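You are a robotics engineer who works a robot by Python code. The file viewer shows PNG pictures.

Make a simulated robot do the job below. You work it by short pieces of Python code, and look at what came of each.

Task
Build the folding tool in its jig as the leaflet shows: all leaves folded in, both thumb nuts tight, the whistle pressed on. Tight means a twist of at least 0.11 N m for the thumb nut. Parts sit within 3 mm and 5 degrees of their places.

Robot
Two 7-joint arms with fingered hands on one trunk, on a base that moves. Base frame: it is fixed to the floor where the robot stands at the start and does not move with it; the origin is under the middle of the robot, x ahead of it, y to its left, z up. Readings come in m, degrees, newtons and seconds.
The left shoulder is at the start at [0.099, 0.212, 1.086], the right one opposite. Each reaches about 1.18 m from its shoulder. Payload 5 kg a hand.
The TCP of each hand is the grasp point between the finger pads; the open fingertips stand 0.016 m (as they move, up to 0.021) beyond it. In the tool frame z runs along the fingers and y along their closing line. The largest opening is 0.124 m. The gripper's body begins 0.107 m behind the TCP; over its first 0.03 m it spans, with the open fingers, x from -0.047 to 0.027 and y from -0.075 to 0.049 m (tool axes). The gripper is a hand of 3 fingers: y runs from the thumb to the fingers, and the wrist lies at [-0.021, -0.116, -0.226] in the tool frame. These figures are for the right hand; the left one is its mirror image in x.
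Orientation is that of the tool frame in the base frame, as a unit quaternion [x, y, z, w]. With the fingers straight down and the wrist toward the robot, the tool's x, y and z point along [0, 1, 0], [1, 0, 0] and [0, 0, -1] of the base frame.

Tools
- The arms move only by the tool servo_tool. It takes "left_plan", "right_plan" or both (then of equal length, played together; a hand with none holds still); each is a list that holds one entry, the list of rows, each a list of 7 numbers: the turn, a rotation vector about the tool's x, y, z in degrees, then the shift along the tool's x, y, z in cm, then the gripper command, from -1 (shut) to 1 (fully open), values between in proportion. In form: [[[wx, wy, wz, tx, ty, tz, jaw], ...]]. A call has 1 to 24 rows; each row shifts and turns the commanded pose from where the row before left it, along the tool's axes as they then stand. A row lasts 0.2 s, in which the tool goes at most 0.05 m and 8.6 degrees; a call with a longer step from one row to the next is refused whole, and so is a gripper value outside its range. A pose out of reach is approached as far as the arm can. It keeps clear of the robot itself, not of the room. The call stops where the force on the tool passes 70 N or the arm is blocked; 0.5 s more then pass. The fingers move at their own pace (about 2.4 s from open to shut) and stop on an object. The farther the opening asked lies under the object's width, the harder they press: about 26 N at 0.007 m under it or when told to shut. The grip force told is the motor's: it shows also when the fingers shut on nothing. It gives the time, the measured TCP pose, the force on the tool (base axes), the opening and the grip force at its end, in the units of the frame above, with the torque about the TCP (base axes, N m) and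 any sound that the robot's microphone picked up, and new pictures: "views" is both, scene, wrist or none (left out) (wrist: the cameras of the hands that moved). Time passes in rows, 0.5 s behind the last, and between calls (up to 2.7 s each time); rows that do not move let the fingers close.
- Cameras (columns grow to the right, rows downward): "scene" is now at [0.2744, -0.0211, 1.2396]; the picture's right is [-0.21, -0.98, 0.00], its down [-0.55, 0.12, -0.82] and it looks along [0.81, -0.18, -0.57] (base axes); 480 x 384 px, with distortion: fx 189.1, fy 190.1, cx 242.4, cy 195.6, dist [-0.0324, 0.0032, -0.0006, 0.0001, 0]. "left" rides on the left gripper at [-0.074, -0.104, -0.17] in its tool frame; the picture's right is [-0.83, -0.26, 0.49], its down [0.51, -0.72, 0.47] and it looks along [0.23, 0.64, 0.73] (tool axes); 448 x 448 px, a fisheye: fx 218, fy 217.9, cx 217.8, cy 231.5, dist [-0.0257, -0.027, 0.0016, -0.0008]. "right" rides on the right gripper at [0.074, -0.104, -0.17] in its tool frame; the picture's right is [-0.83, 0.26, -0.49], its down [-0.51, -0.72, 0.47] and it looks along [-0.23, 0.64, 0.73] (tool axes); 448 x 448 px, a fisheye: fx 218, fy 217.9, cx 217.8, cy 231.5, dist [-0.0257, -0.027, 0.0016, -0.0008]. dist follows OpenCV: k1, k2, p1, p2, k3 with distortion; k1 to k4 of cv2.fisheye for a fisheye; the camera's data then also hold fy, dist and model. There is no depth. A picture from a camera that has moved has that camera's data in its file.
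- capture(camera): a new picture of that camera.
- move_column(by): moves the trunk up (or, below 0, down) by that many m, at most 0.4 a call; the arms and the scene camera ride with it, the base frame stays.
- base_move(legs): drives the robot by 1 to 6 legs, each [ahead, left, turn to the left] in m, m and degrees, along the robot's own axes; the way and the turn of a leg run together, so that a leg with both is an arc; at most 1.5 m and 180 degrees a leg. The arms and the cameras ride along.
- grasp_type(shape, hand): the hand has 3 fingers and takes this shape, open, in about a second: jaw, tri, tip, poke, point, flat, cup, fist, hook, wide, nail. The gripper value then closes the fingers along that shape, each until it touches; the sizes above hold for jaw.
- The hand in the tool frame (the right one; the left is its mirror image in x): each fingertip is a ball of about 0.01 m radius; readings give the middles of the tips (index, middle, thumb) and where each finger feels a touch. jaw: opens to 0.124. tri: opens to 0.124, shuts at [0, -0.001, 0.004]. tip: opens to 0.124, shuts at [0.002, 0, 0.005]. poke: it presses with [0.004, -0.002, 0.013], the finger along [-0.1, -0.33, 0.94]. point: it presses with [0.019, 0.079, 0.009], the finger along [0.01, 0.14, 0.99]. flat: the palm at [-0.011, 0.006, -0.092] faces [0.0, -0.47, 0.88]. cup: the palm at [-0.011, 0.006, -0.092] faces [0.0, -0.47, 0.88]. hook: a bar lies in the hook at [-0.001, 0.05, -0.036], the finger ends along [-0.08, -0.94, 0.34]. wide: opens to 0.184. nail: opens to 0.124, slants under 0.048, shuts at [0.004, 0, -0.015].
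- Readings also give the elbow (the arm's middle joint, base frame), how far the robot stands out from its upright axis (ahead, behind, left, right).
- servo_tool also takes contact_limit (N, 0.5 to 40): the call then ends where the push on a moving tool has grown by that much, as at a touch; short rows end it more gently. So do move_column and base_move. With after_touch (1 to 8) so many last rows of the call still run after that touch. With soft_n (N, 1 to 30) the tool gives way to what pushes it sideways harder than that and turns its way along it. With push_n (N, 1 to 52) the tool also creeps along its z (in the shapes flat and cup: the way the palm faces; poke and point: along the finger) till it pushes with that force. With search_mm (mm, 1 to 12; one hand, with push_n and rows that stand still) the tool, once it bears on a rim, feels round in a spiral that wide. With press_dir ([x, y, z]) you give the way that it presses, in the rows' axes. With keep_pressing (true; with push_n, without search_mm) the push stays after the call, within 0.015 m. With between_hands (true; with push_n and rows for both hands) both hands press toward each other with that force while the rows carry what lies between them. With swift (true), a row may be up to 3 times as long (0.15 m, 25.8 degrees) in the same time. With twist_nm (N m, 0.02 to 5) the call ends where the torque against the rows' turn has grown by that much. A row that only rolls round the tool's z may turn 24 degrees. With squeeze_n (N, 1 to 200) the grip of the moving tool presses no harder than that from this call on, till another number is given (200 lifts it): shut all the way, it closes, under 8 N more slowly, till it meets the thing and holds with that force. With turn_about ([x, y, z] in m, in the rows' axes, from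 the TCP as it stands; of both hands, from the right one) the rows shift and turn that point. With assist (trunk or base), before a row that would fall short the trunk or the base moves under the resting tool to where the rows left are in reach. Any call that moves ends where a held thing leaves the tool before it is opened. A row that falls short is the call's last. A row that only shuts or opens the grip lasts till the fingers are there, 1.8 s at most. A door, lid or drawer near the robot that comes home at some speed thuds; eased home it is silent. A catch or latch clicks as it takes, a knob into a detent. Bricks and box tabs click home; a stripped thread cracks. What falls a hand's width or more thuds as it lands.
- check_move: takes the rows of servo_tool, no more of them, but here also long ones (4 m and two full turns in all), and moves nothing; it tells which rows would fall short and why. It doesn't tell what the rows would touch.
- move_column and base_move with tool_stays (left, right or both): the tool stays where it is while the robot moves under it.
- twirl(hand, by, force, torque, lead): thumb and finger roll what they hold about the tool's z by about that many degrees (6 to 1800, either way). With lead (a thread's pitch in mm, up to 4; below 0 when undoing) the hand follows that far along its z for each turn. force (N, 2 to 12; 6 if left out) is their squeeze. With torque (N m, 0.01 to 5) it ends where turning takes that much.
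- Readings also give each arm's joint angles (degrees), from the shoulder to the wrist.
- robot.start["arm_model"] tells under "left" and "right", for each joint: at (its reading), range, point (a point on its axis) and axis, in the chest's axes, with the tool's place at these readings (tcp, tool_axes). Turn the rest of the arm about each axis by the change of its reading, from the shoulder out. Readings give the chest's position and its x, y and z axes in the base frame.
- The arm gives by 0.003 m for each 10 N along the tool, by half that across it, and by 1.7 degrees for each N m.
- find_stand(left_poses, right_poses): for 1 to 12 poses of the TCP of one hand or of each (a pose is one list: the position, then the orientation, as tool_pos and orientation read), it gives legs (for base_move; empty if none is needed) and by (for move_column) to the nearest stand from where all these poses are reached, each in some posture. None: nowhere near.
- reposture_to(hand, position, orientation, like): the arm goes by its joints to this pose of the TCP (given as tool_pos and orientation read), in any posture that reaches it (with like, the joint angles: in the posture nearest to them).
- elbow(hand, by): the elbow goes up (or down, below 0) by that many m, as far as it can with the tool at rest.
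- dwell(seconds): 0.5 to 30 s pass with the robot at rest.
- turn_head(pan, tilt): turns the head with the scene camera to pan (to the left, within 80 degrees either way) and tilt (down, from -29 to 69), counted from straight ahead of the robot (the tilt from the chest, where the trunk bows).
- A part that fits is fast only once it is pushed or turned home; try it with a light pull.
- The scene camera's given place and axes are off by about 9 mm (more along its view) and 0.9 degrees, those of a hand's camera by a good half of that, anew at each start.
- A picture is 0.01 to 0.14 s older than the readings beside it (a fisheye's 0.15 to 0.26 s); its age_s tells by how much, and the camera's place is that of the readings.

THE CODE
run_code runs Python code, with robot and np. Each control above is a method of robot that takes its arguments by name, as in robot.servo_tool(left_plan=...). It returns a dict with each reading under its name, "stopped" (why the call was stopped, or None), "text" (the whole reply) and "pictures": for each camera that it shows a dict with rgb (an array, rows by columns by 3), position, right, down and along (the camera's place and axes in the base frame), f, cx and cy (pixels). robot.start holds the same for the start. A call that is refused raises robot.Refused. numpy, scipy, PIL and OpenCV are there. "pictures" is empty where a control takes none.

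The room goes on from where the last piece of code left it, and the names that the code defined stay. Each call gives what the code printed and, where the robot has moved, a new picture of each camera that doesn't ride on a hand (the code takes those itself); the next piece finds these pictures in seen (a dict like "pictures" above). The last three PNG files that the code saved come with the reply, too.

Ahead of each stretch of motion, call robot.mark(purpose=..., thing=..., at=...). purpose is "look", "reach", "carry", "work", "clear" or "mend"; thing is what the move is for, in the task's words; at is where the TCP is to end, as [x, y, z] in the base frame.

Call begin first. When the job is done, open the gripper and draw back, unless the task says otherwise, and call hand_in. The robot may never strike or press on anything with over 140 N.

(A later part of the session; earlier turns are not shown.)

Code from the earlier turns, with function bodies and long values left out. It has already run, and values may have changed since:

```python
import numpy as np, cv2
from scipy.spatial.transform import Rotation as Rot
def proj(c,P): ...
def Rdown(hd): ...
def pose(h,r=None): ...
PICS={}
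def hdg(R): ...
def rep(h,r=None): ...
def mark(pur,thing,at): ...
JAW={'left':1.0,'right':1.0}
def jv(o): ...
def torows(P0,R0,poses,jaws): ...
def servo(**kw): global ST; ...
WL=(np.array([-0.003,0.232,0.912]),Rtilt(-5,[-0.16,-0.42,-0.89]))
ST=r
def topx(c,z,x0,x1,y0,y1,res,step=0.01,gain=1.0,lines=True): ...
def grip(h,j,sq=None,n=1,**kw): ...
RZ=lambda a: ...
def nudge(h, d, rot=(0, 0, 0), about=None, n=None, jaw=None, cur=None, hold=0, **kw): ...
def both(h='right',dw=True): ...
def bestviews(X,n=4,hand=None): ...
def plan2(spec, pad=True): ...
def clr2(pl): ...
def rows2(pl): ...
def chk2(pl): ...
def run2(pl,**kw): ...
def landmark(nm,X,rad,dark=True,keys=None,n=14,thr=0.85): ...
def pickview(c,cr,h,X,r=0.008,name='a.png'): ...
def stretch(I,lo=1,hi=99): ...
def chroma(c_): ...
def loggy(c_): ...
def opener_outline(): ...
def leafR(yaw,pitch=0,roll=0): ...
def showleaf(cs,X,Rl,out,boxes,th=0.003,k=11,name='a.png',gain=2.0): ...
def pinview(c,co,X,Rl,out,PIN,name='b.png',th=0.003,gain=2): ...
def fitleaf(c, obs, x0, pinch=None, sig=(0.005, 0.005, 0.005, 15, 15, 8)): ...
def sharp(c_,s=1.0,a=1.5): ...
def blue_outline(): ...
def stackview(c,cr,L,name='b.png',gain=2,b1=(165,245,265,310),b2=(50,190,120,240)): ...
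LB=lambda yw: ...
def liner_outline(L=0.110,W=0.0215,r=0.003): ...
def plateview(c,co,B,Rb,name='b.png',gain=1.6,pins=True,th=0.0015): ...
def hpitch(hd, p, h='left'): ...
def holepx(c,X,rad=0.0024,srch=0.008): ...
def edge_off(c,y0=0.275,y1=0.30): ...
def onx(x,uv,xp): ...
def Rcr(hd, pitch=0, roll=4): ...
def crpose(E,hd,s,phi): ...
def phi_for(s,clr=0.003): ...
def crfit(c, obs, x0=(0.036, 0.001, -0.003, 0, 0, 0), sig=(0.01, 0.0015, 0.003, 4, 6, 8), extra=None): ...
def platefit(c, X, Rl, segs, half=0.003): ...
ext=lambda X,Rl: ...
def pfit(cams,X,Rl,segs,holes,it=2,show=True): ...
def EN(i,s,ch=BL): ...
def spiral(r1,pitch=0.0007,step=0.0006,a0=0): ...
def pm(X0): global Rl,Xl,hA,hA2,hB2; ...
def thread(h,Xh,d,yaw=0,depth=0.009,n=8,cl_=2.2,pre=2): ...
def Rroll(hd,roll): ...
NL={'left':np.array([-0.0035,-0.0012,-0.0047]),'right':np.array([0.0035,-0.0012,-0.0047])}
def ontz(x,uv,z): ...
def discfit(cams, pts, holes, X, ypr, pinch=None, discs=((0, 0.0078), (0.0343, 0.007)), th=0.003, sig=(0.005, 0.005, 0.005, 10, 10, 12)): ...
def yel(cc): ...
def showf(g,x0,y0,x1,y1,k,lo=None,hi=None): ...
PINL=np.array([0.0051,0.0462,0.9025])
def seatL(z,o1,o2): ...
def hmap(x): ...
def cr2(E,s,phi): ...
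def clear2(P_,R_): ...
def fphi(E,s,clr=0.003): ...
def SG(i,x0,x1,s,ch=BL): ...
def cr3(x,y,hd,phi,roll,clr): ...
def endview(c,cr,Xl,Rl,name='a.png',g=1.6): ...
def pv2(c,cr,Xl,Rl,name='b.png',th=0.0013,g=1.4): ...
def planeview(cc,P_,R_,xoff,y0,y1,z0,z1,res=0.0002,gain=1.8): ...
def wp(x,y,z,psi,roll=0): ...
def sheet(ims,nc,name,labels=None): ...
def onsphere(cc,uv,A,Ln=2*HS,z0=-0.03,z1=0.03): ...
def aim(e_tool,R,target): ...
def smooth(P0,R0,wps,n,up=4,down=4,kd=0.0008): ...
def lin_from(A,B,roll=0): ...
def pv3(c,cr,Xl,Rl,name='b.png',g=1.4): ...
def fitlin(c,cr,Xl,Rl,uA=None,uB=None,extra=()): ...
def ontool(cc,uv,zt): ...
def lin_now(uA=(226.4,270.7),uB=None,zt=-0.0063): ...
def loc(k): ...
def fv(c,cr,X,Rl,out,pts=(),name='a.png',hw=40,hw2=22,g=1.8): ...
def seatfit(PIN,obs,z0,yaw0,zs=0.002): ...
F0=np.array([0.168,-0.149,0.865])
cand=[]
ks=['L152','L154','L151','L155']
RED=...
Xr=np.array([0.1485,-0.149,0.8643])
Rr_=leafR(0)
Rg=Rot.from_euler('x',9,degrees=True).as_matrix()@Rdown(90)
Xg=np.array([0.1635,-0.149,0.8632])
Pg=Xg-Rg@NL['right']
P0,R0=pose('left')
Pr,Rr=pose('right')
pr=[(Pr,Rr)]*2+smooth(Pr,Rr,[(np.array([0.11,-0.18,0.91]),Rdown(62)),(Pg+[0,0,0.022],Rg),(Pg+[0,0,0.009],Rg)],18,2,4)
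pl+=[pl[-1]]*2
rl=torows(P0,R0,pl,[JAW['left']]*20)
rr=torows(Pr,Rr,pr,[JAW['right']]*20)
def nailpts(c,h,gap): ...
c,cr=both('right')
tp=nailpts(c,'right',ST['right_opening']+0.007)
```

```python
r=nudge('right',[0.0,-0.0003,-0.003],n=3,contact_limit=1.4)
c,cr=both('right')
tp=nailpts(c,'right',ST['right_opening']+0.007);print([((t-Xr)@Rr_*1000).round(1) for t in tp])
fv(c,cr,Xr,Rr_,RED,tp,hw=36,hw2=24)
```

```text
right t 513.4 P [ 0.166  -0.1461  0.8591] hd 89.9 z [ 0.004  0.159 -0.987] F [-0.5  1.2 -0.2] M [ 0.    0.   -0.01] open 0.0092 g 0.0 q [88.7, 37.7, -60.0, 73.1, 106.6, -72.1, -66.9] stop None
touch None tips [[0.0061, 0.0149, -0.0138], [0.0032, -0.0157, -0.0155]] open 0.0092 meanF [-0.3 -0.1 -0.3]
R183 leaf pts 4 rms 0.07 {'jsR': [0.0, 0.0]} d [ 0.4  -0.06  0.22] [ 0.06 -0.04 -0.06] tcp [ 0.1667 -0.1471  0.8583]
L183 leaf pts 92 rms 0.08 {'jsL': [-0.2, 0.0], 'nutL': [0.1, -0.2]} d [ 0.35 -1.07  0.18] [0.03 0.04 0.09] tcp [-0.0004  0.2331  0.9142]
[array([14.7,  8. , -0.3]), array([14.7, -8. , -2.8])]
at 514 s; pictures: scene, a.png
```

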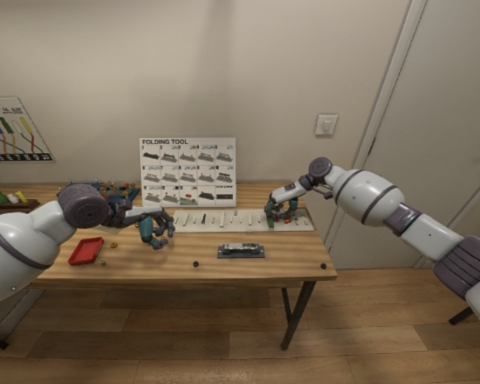

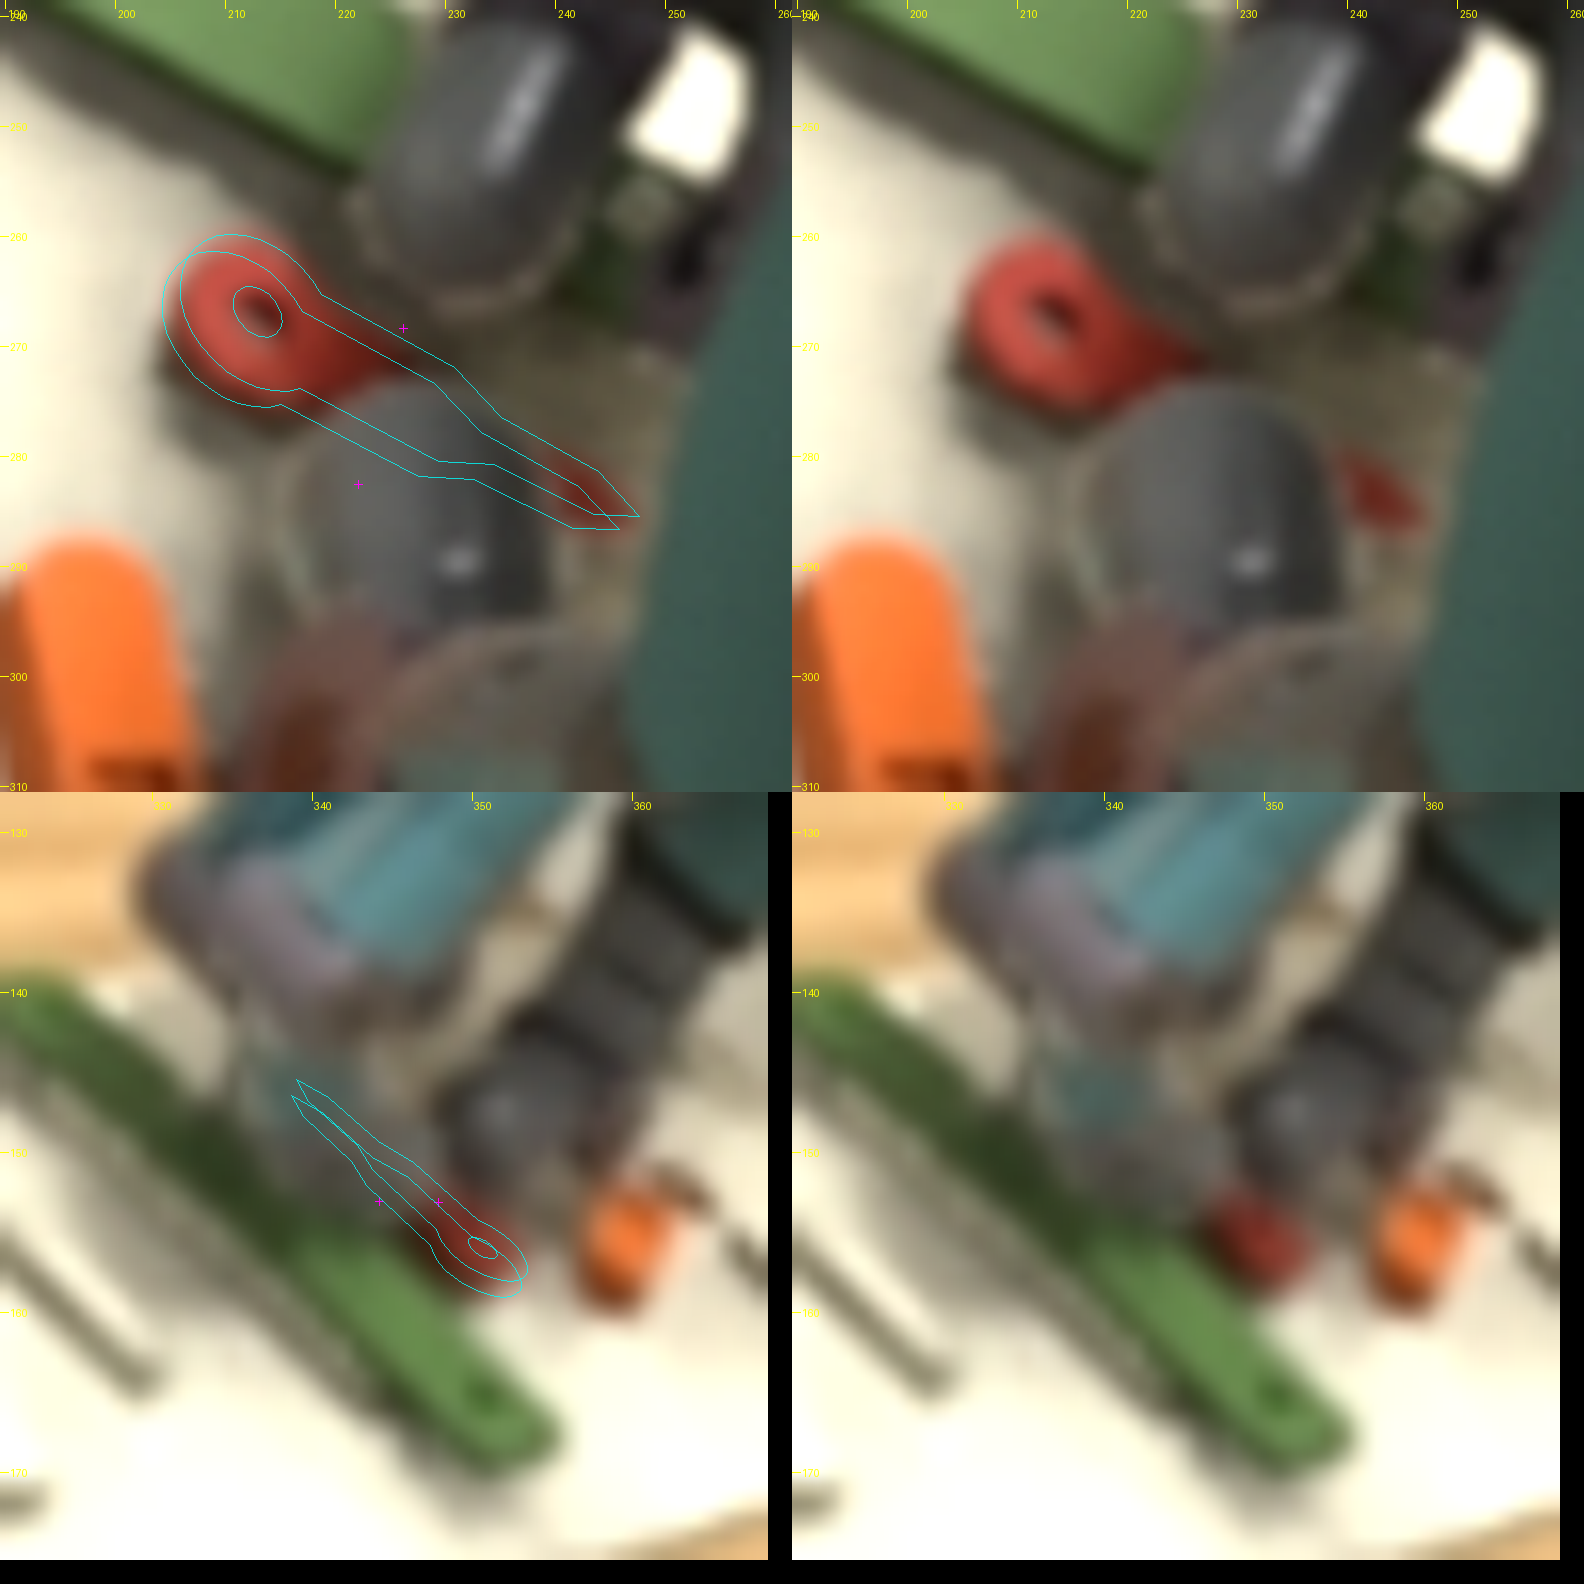

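```python
grip('right',-1,3)
c,cr=both('right',dw=False)
fv(c,cr,Xr,Rr_,RED,[],hw=36,hw2=24)
```

```text
right t 514.8 P [ 0.166  -0.1461  0.859 ] hd 89.9 z [ 0.004  0.159 -0.987] F [ 0.1 -0.4 -0.6] M [-0.007  0.019  0.01 ] open 0.0032 g 2.9 q [88.7, 37.7, -60.0, 73.1, 106.6, -72.1, -66.9] stop None
   tips [[0.0064, 0.0112, -0.0139], [-0.0121, -0.004, -0.0605], [0.0033, -0.0127, -0.016]] ['right_touch: [[0.0006, 0.0037, -0.0065], -, [0.0, -0.0059, -0.0062]]']
touch [[0.0006, 0.0037, -0.0065], None, [0.0, -0.0059, -0.0062]] tips [[0.0064, 0.0112, -0.0139], [0.0033, -0.0127, -0.016]] open 0.0032 meanF [0.  0.3 0.4]
R184 leaf pts 4 rms 0.1 {'jsR': [0.0, 0.0]} d [0.33 0.21 0.42] [ 0.06 -0.05 -0.05] tcp [ 0.1667 -0.1469  0.8585]
L184 leaf pts 92 rms 0.08 {'jsL': [-0.1, -0.0], 'nutL': [0.1, -0.2]} d [ 0.23 -0.97  0.26] [0.02 0.03 0.09] tcp [-0.0005  0.2331  0.9142]
at 515 s; pictures: scene, a.png
```

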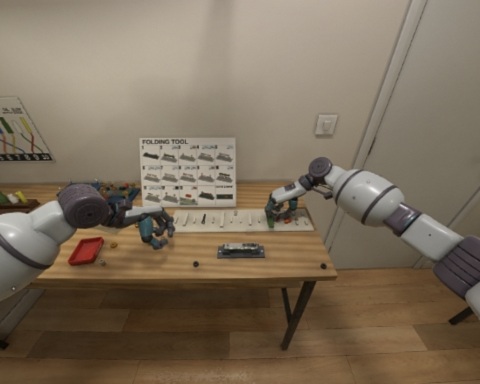

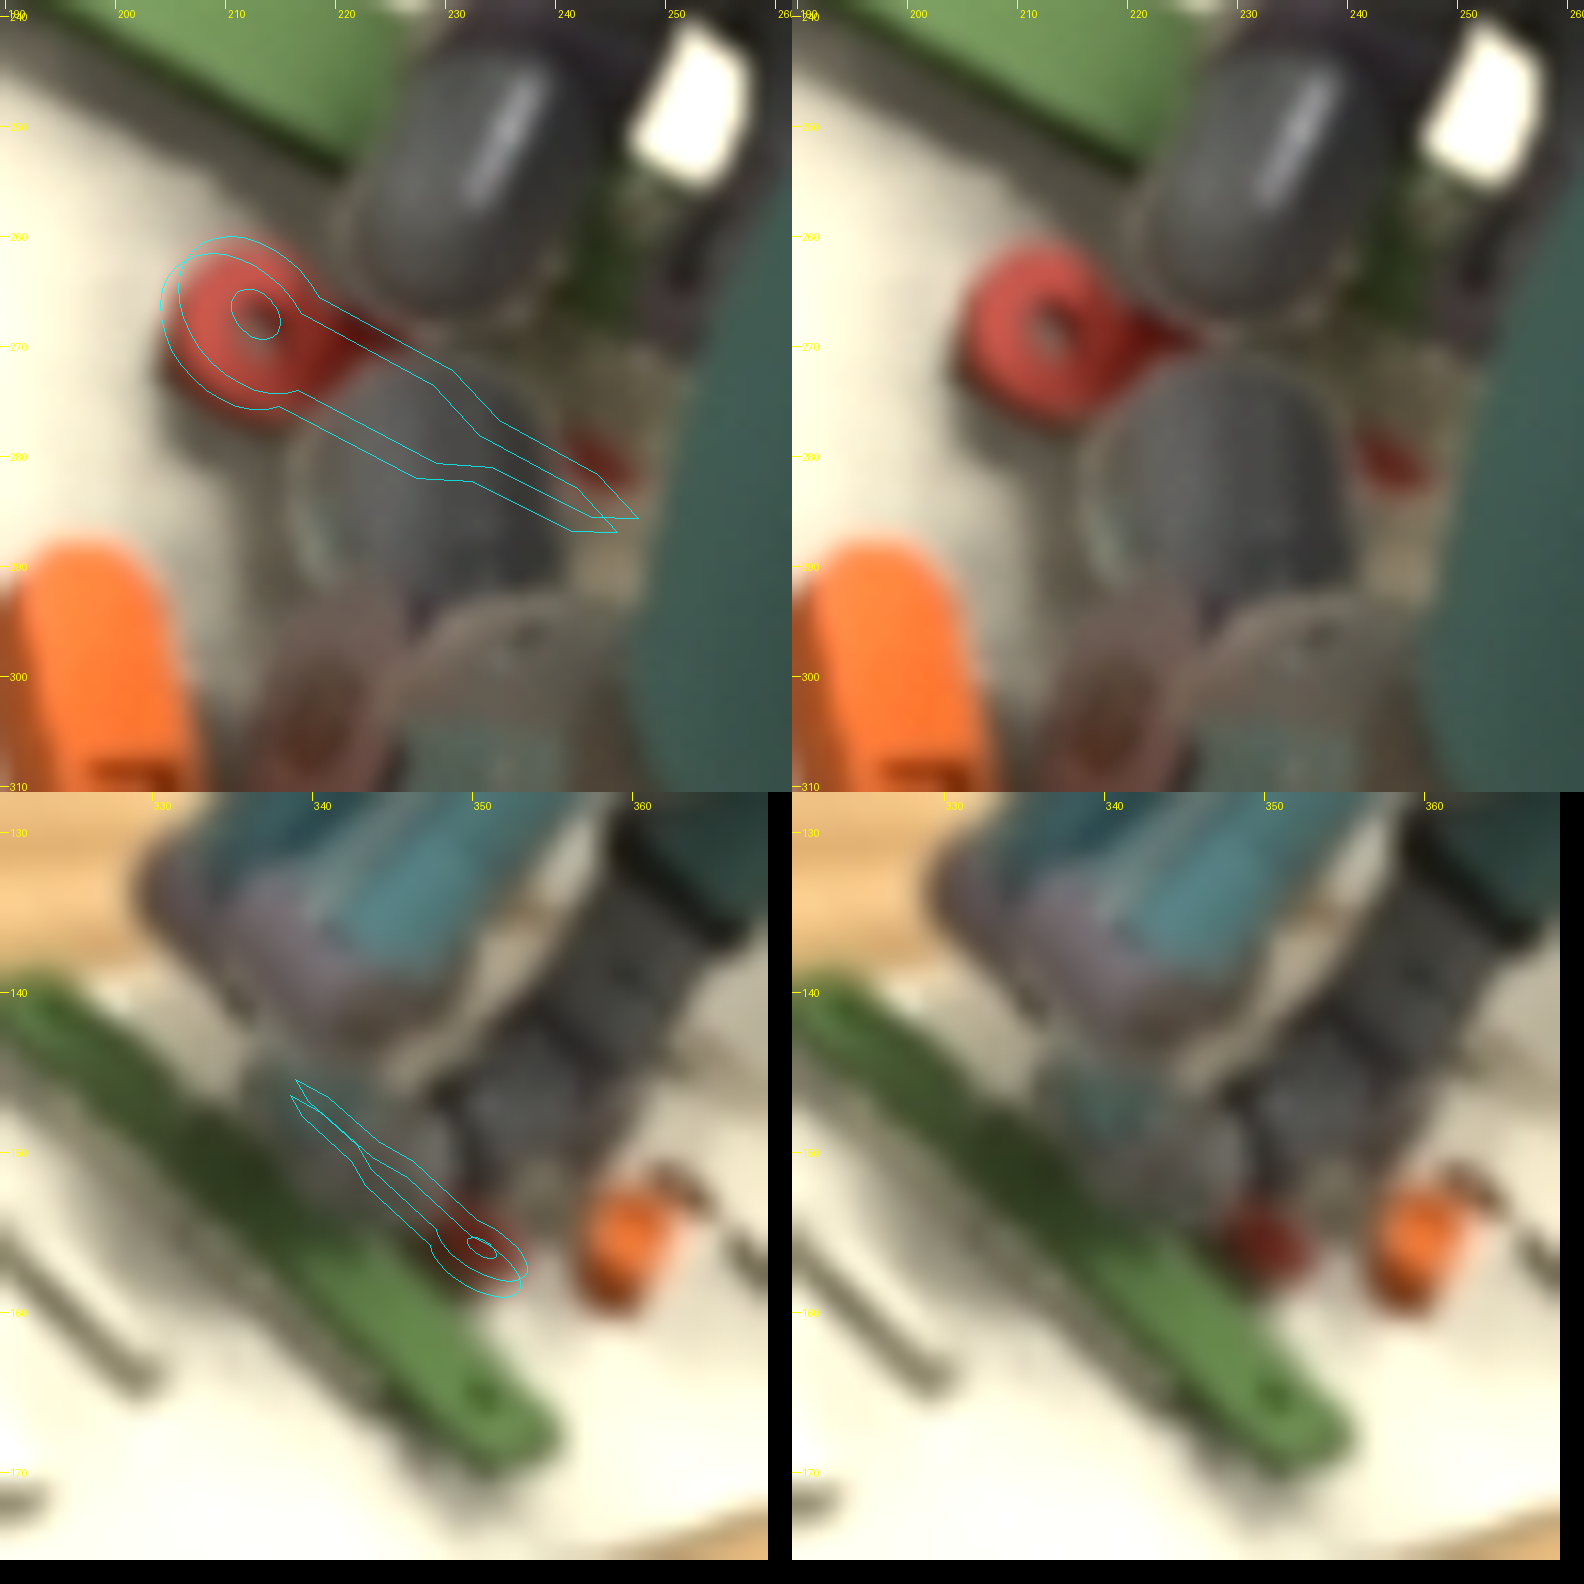

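```python
Ht=(ontool(c,np.array([212.9,268.4]),-0.0057)-c['tcp'])@c['Rt'];print(Ht)
Rj=Rdown(-5);Pj=PINL+[0,0,0.0058]-Rj@Ht
mark('carry','red leaf',Pj)
P0,R0=pose('right')
wps=[(P0+[0,-0.001,0.016],R0),(np.array([0.135,-0.115,0.905]),Rdown(70)),(np.array([0.03,0.0,0.917]),Rdown(8)),(Pj+[0,-0.002,0.009],Rj),(Pj,Rj)]
ps=smooth(P0,R0,wps,22,3,4)
r=servo(right_plan=[torows(P0,R0,ps,[-1]*22)]);rep('right')
c,cr=both('right')
Xr=c['tcp']+c['Rt']@Ht;Rr_=leafR(hdg(c['Rt'])-85);print((Xr-PINL)*1000)
fv(c,cr,Xr,Rr_,RED,[PINL],hw=30,hw2=20)
```

```text
[ 0.0169 -0.001  -0.0057]
right t 519.7 P [0.0044 0.0286 0.9036] hd -4.6 z [-0.001 -0.004 -1.   ] F [ 0.  -0.3  0.1] M [-0.011  0.028  0.01 ] open 0.0026 g 3.4 q [90.6, 28.7, -73.8, 120.0, 32.3, -100.9, 81.8] stop None
touch [[-0.0001, 0.0036, -0.0064], None, [-0.0013, -0.0065, -0.006]] tips [[0.0064, 0.0112, -0.0139], [0.002, -0.0126, -0.0163]] open 0.0026 meanF [ 0.1 -0.4 -0.3]
R185 leaf pts 72 rms 0.1 {'jsL': [-0.0, -0.6], 'nutL': [-0.0, 0.2]} d [ 0.56 -0.25  0.05] [0.11 0.06 0.07] tcp [0.0048 0.0282 0.903 ]
L185 leaf pts 92 rms 0.09 {'jsL': [-0.1, -0.1], 'nutL': [0.1, -0.2]} d [ 0.65 -0.8   0.  ] [0.03 0.07 0.1 ] tcp [-0.0006  0.233   0.9139]
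[ 0.0647 -1.0293  6.1281]
at 520 s; pictures: scene, a.png
```

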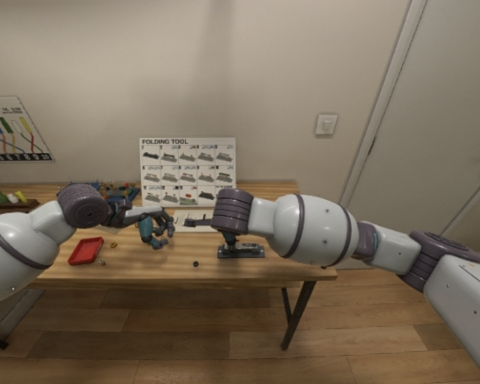

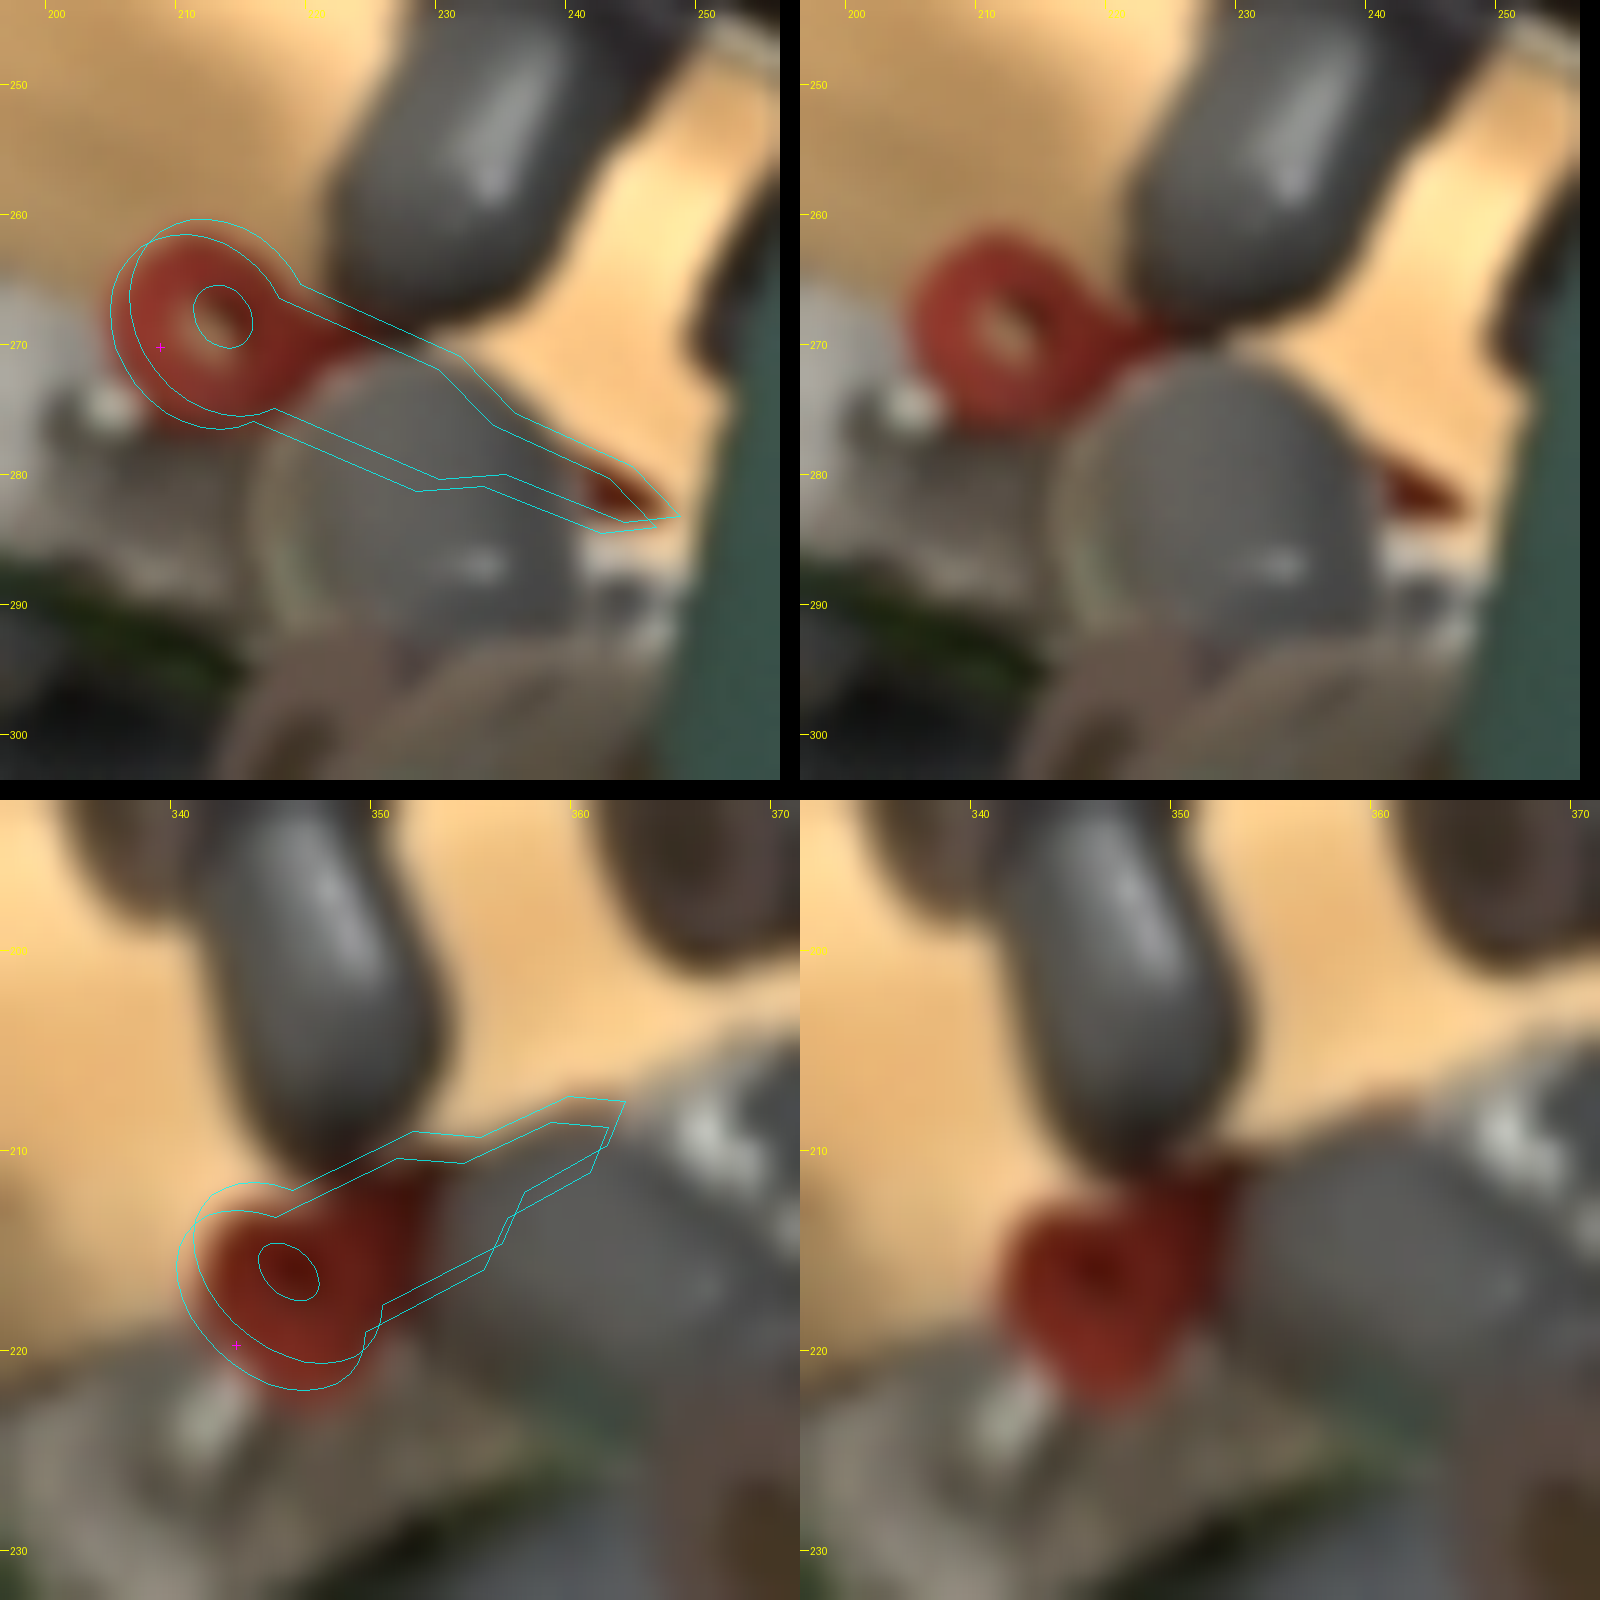

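```python
pts=[(0,0,(211,261.0),0.3),(0,0,(204.3,269),0.3),(0,0,(212,276.8),0.4),(0,0,(216.4,263.6),0.3),(0,0,(206.3,263.7),0.3),
     (1,0,(344.5,212.3),0.3),(1,0,(341.2,217),0.3),(1,0,(347,223.1),0.3),(1,0,(350.6,219.8),0.4),(1,0,(342.1,213.7),0.3)]
holes=[(0,(0,0,0),np.array([212.5,268.9]),0.25),(0,(0.0405,0,0.0005),np.array([248.0,283.0]),0.4),(1,(0.037,0.002,0.0015),np.array([361,207.6]),0.7)]
Xr,Rr_=discfit([c,cr],pts,holes,Xr,[-90,0,0],pinch=np.array([0.001,-0.0014,-0.0062]),discs=((0,0.0073),))
print((Xr-PINL)*1000)
fv(c,cr,Xr,Rr_,RED,[PINL],hw=30,hw2=20)
```

```text
fit [  3.6  46.1 909.5 -88.4  -0.8   0.4] sd [0.3 0.3 0.5 0.7 1.  3.6] res [ 0.7  0.2 -0.7 -1.4 -0.   0.2 -0.8  1.5 -0.3  0.1 -1.3  0.8 -0.3  0.4 -0.3 -0.5 -0.9 -0.8]
[-1.4663 -0.1118  7.0059]
at 520 s; pictures: a.png
```

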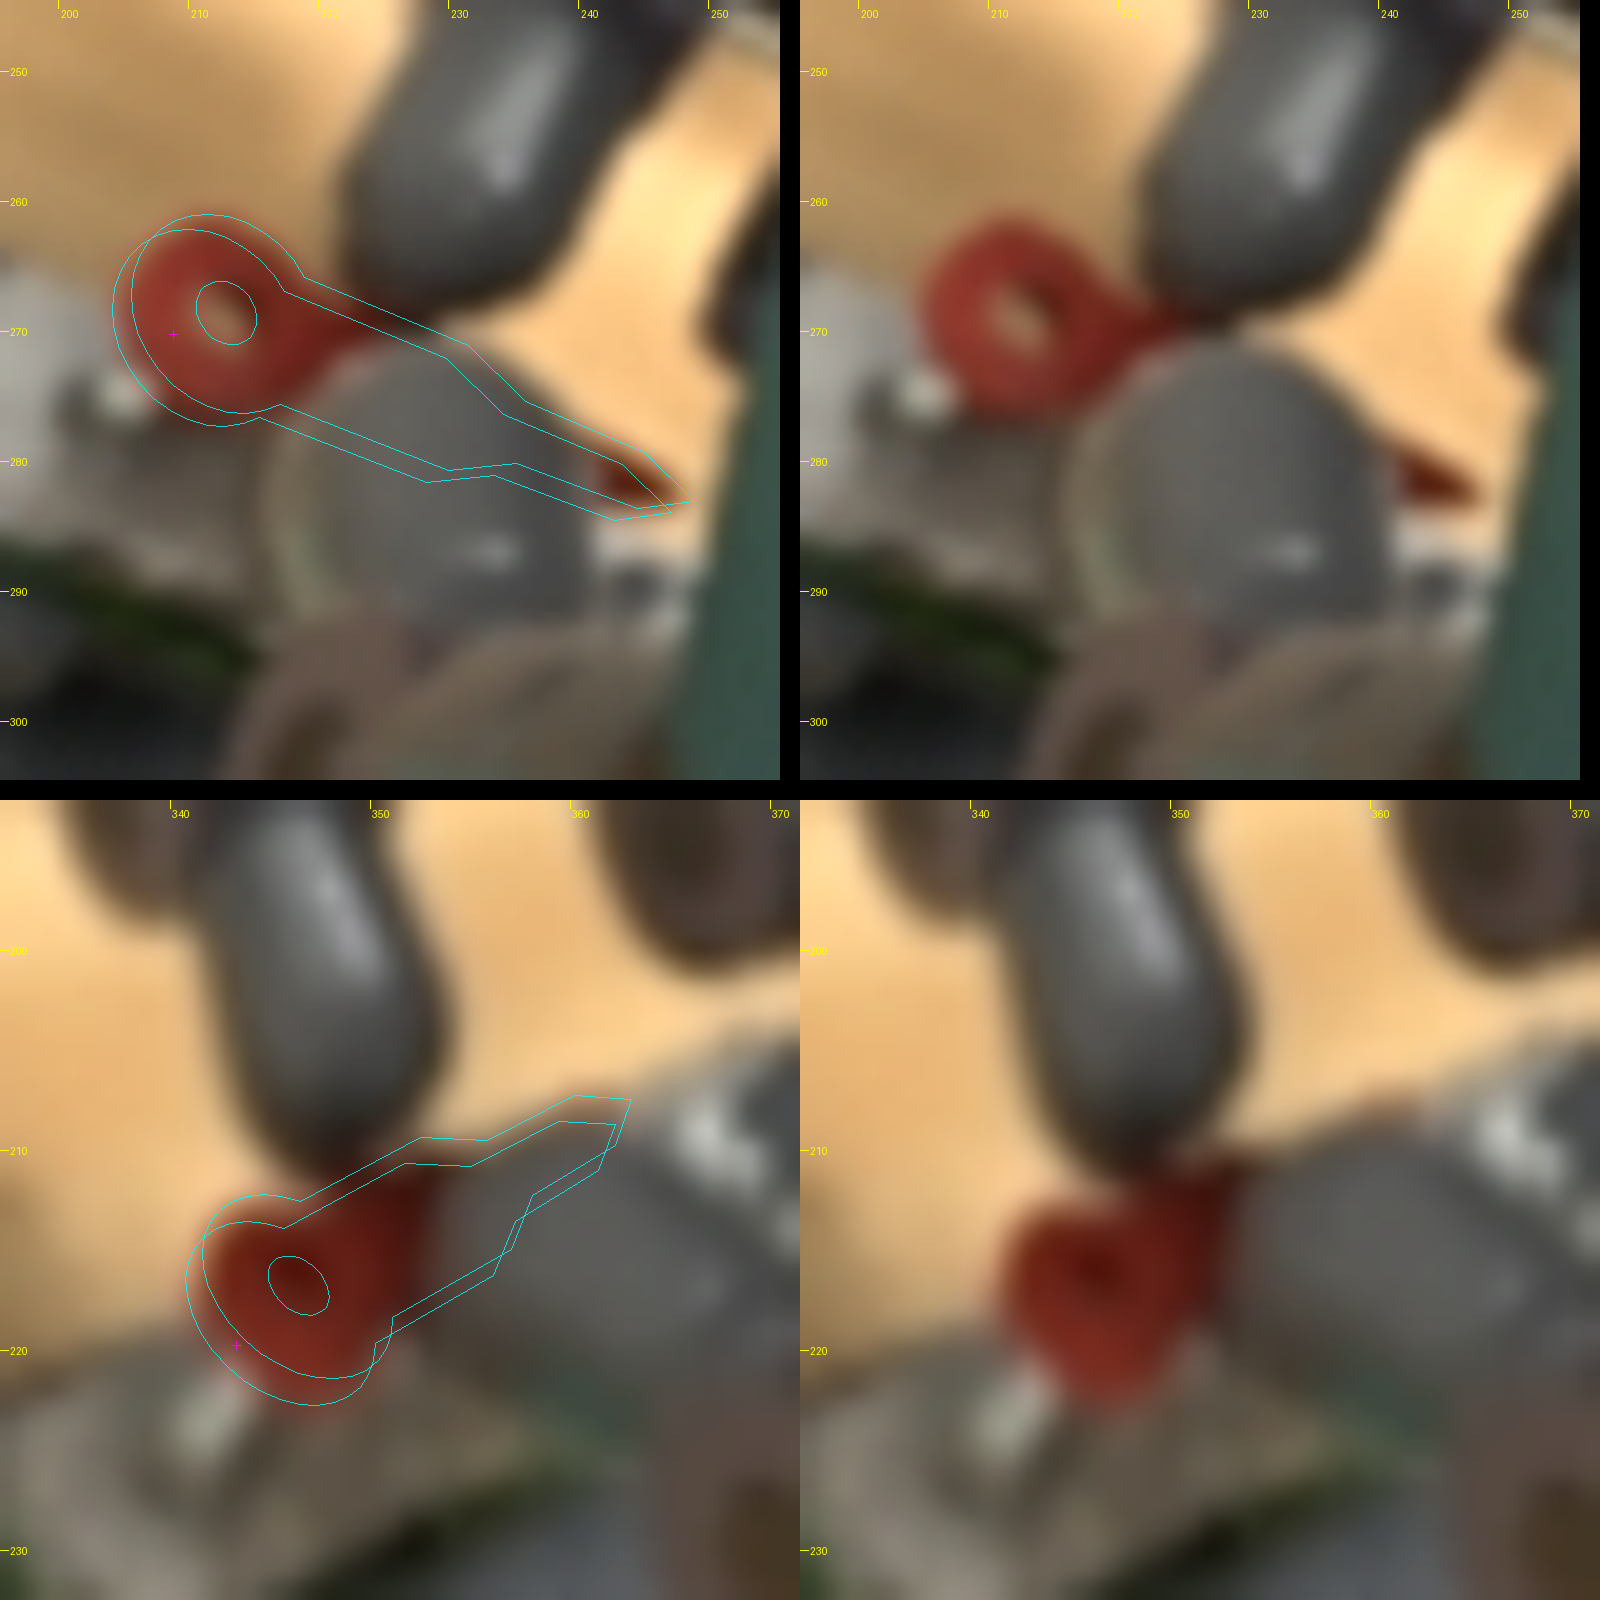

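```python
mark('carry','red leaf',pose('right')[0]+[0.001,0,-0.0115])
Ht=(Xr-c['tcp'])@c['Rt'];Rlt=c['Rt'].T@Rr_
r=thread('right',Xr,[0.0013,0.0001,-0.003],yaw=-1.7,depth=0.0085,n=8,cl_=1.6,pre=3)
c,cr=both('right')
Xr=c['tcp']+c['Rt']@Ht;Rr_=c['Rt']@Rlt;print((Xr-PINL)*1000)
fv(c,cr,Xr,Rr_,RED,[PINL],hw=30,hw2=20)
```

```text
right t 522.9 P [0.0048 0.0288 0.8916] hd -6.7 z [-0.001 -0.004 -1.   ] F [-0.3 -0.9 -0.3] M [0.024 0.02  0.   ] open 0.0026 g 2.6 q [89.6, 28.2, -74.1, 119.2, 30.9, -101.5, 83.3] stop None
   err mm [-0.4 -0.  -0.5]
touch [[0.0005, 0.0037, -0.0055], None, [0.0026, -0.0057, -0.0069]] tips [[0.006, 0.0117, -0.0138], [0.002, -0.0126, -0.0163]] open 0.0026 meanF [ 0.  -0.6  1.3]
R186 leaf pts 68 rms 0.1 {'jsL': [-0.0, -0.5], 'nutL': [-0.0, 0.2]} d [0.93 0.47 0.39] [0.16 0.01 0.13] tcp [0.0055 0.0287 0.8918]
L186 leaf pts 92 rms 0.09 {'jsL': [-0.1, -0.0], 'nutL': [0.0, -0.3]} d [ 0.64 -0.8   0.01] [0.03 0.07 0.09] tcp [-0.0007  0.233   0.9139]
[-0.0886  0.431  -4.1672]
at 523 s; pictures: scene, a.png
```

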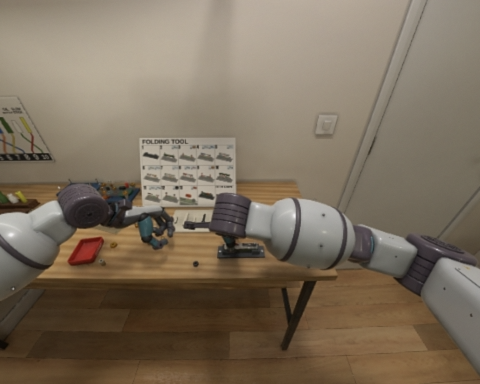

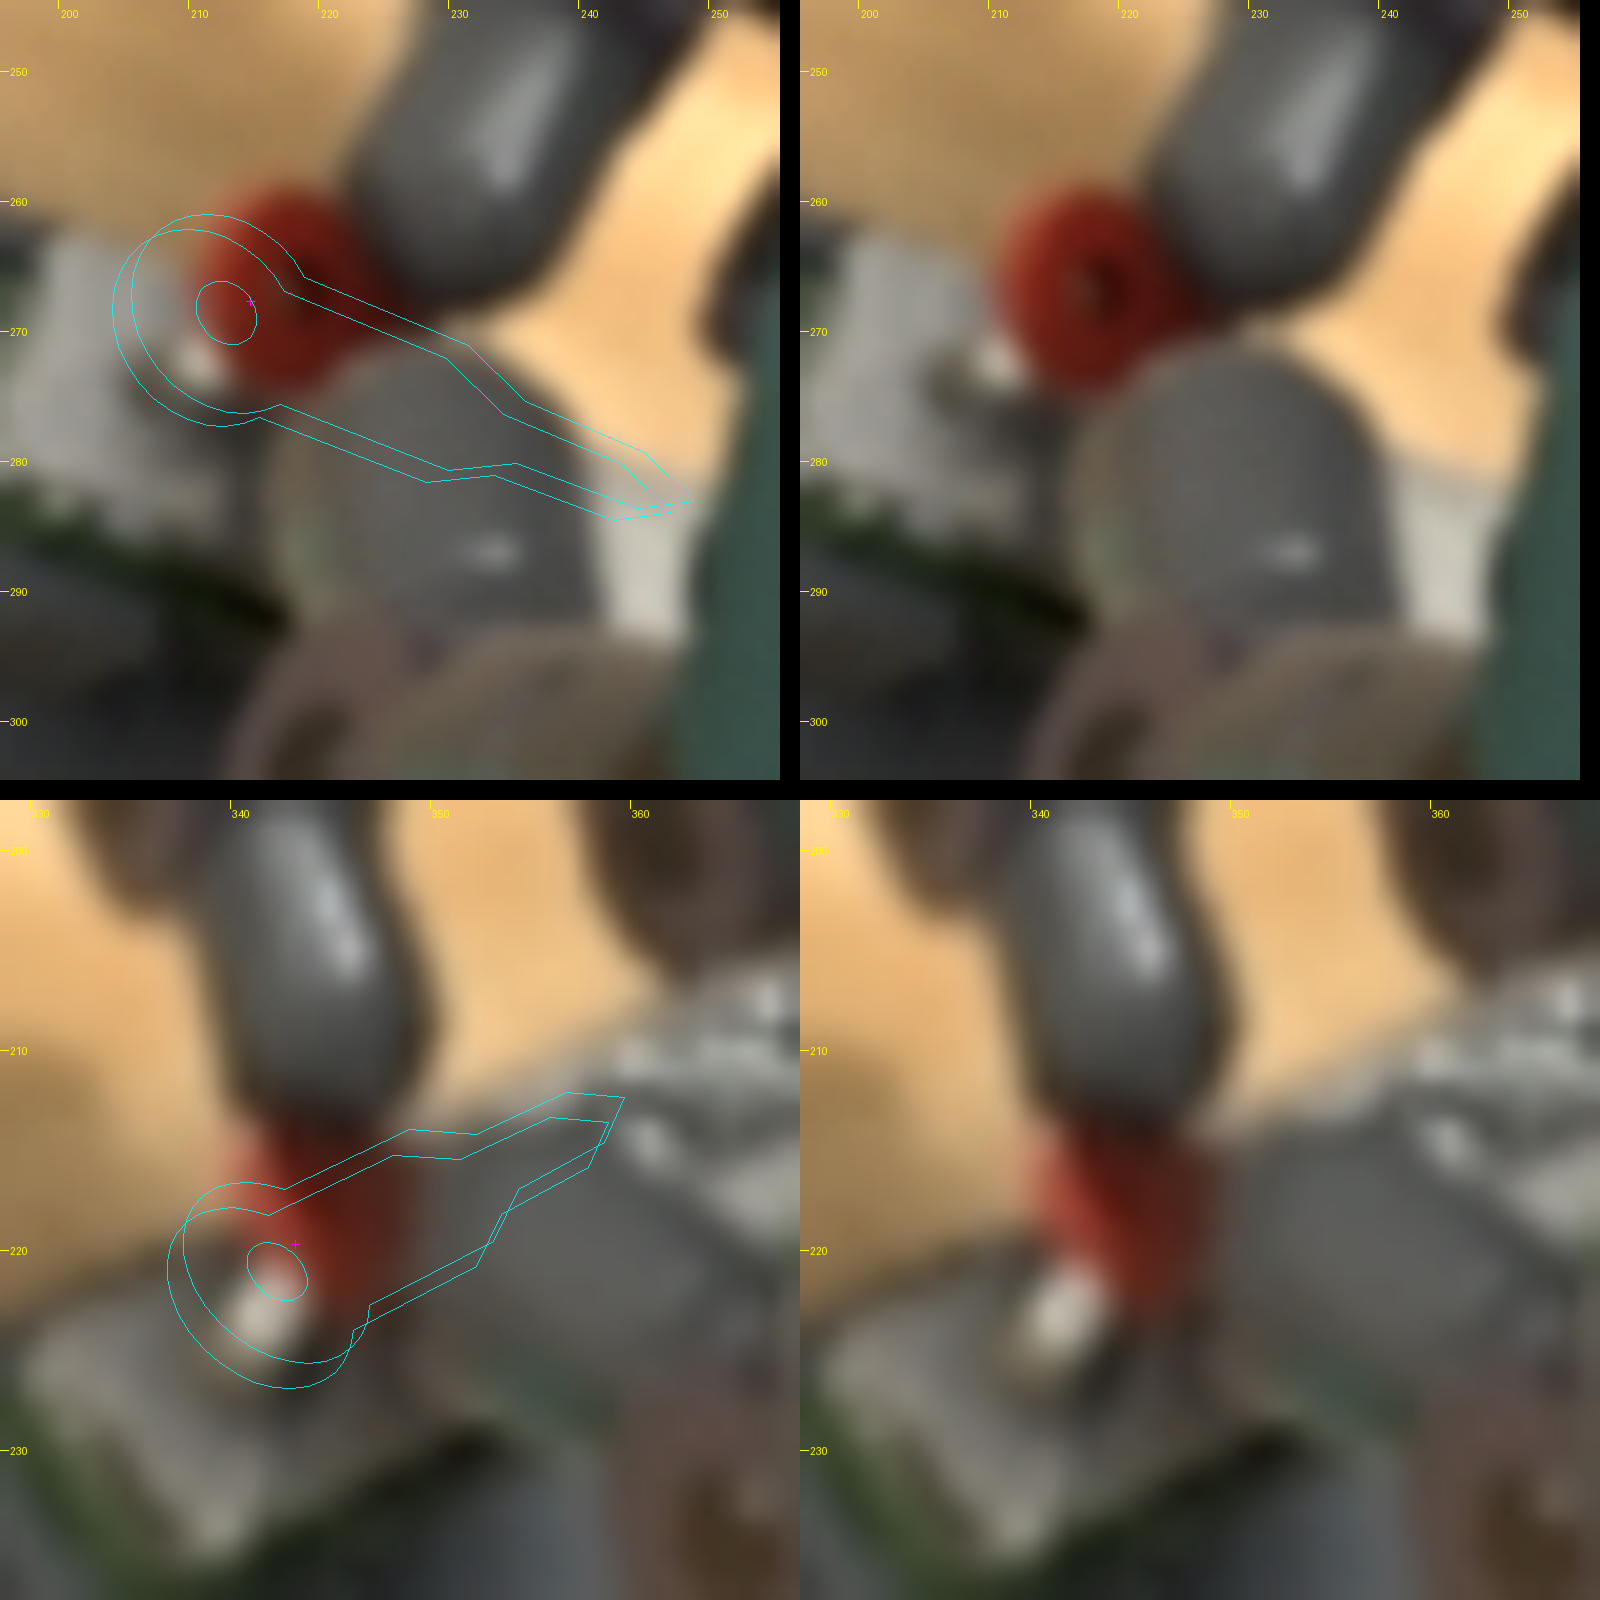

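```python
pts=[(0,0,(217.5,258.3),0.3),(0,0,(210.3,266),0.3),(0,0,(217,275.2),0.4),(0,0,(212.3,260.6),0.3),(0,0,(212.7,272.5),0.5),
     (1,0,(340,215.5),0.4),(1,0,(345.5,224.0),0.4),(1,0,(341,219.3),0.5)]
holes=[(0,(0,0,0),np.array([217.6,266.7]),0.4)]
Xr2,Rr2=discfit([c,cr],pts,holes,PINL+[0,-0.001,0.002],[-90,22,0],pinch=np.array([0.001,-0.0014,-0.0062]),discs=((0,0.0073),),sig=(0.005,0.005,0.005,4,15,8))
print((Xr2-PINL)*1000,'tip',Xr2+Rr2@[0.041,0,-0.0015],'pin in leaf',(PINL-Xr2)@Rr2*1000)
fv(c,cr,Xr2,Rr2,RED,[PINL],hw=30,hw2=20)
```

```text
fit [  5.6  45.1 904.8 -93.5  22.8   6. ] sd [0.5 0.5 0.8 2.6 2.4 4.5] res [ 1.1  0.5  0.8 -0.3 -0.7 -0.2  1.6  0.3 -1.1  0.2 -0.5 -0.4]
[ 0.4612 -1.0899  2.2653] tip [0.0034 0.008  0.8875] pin in leaf [-0.0971 -0.7873 -2.4296]
at 523 s; pictures: a.png
```

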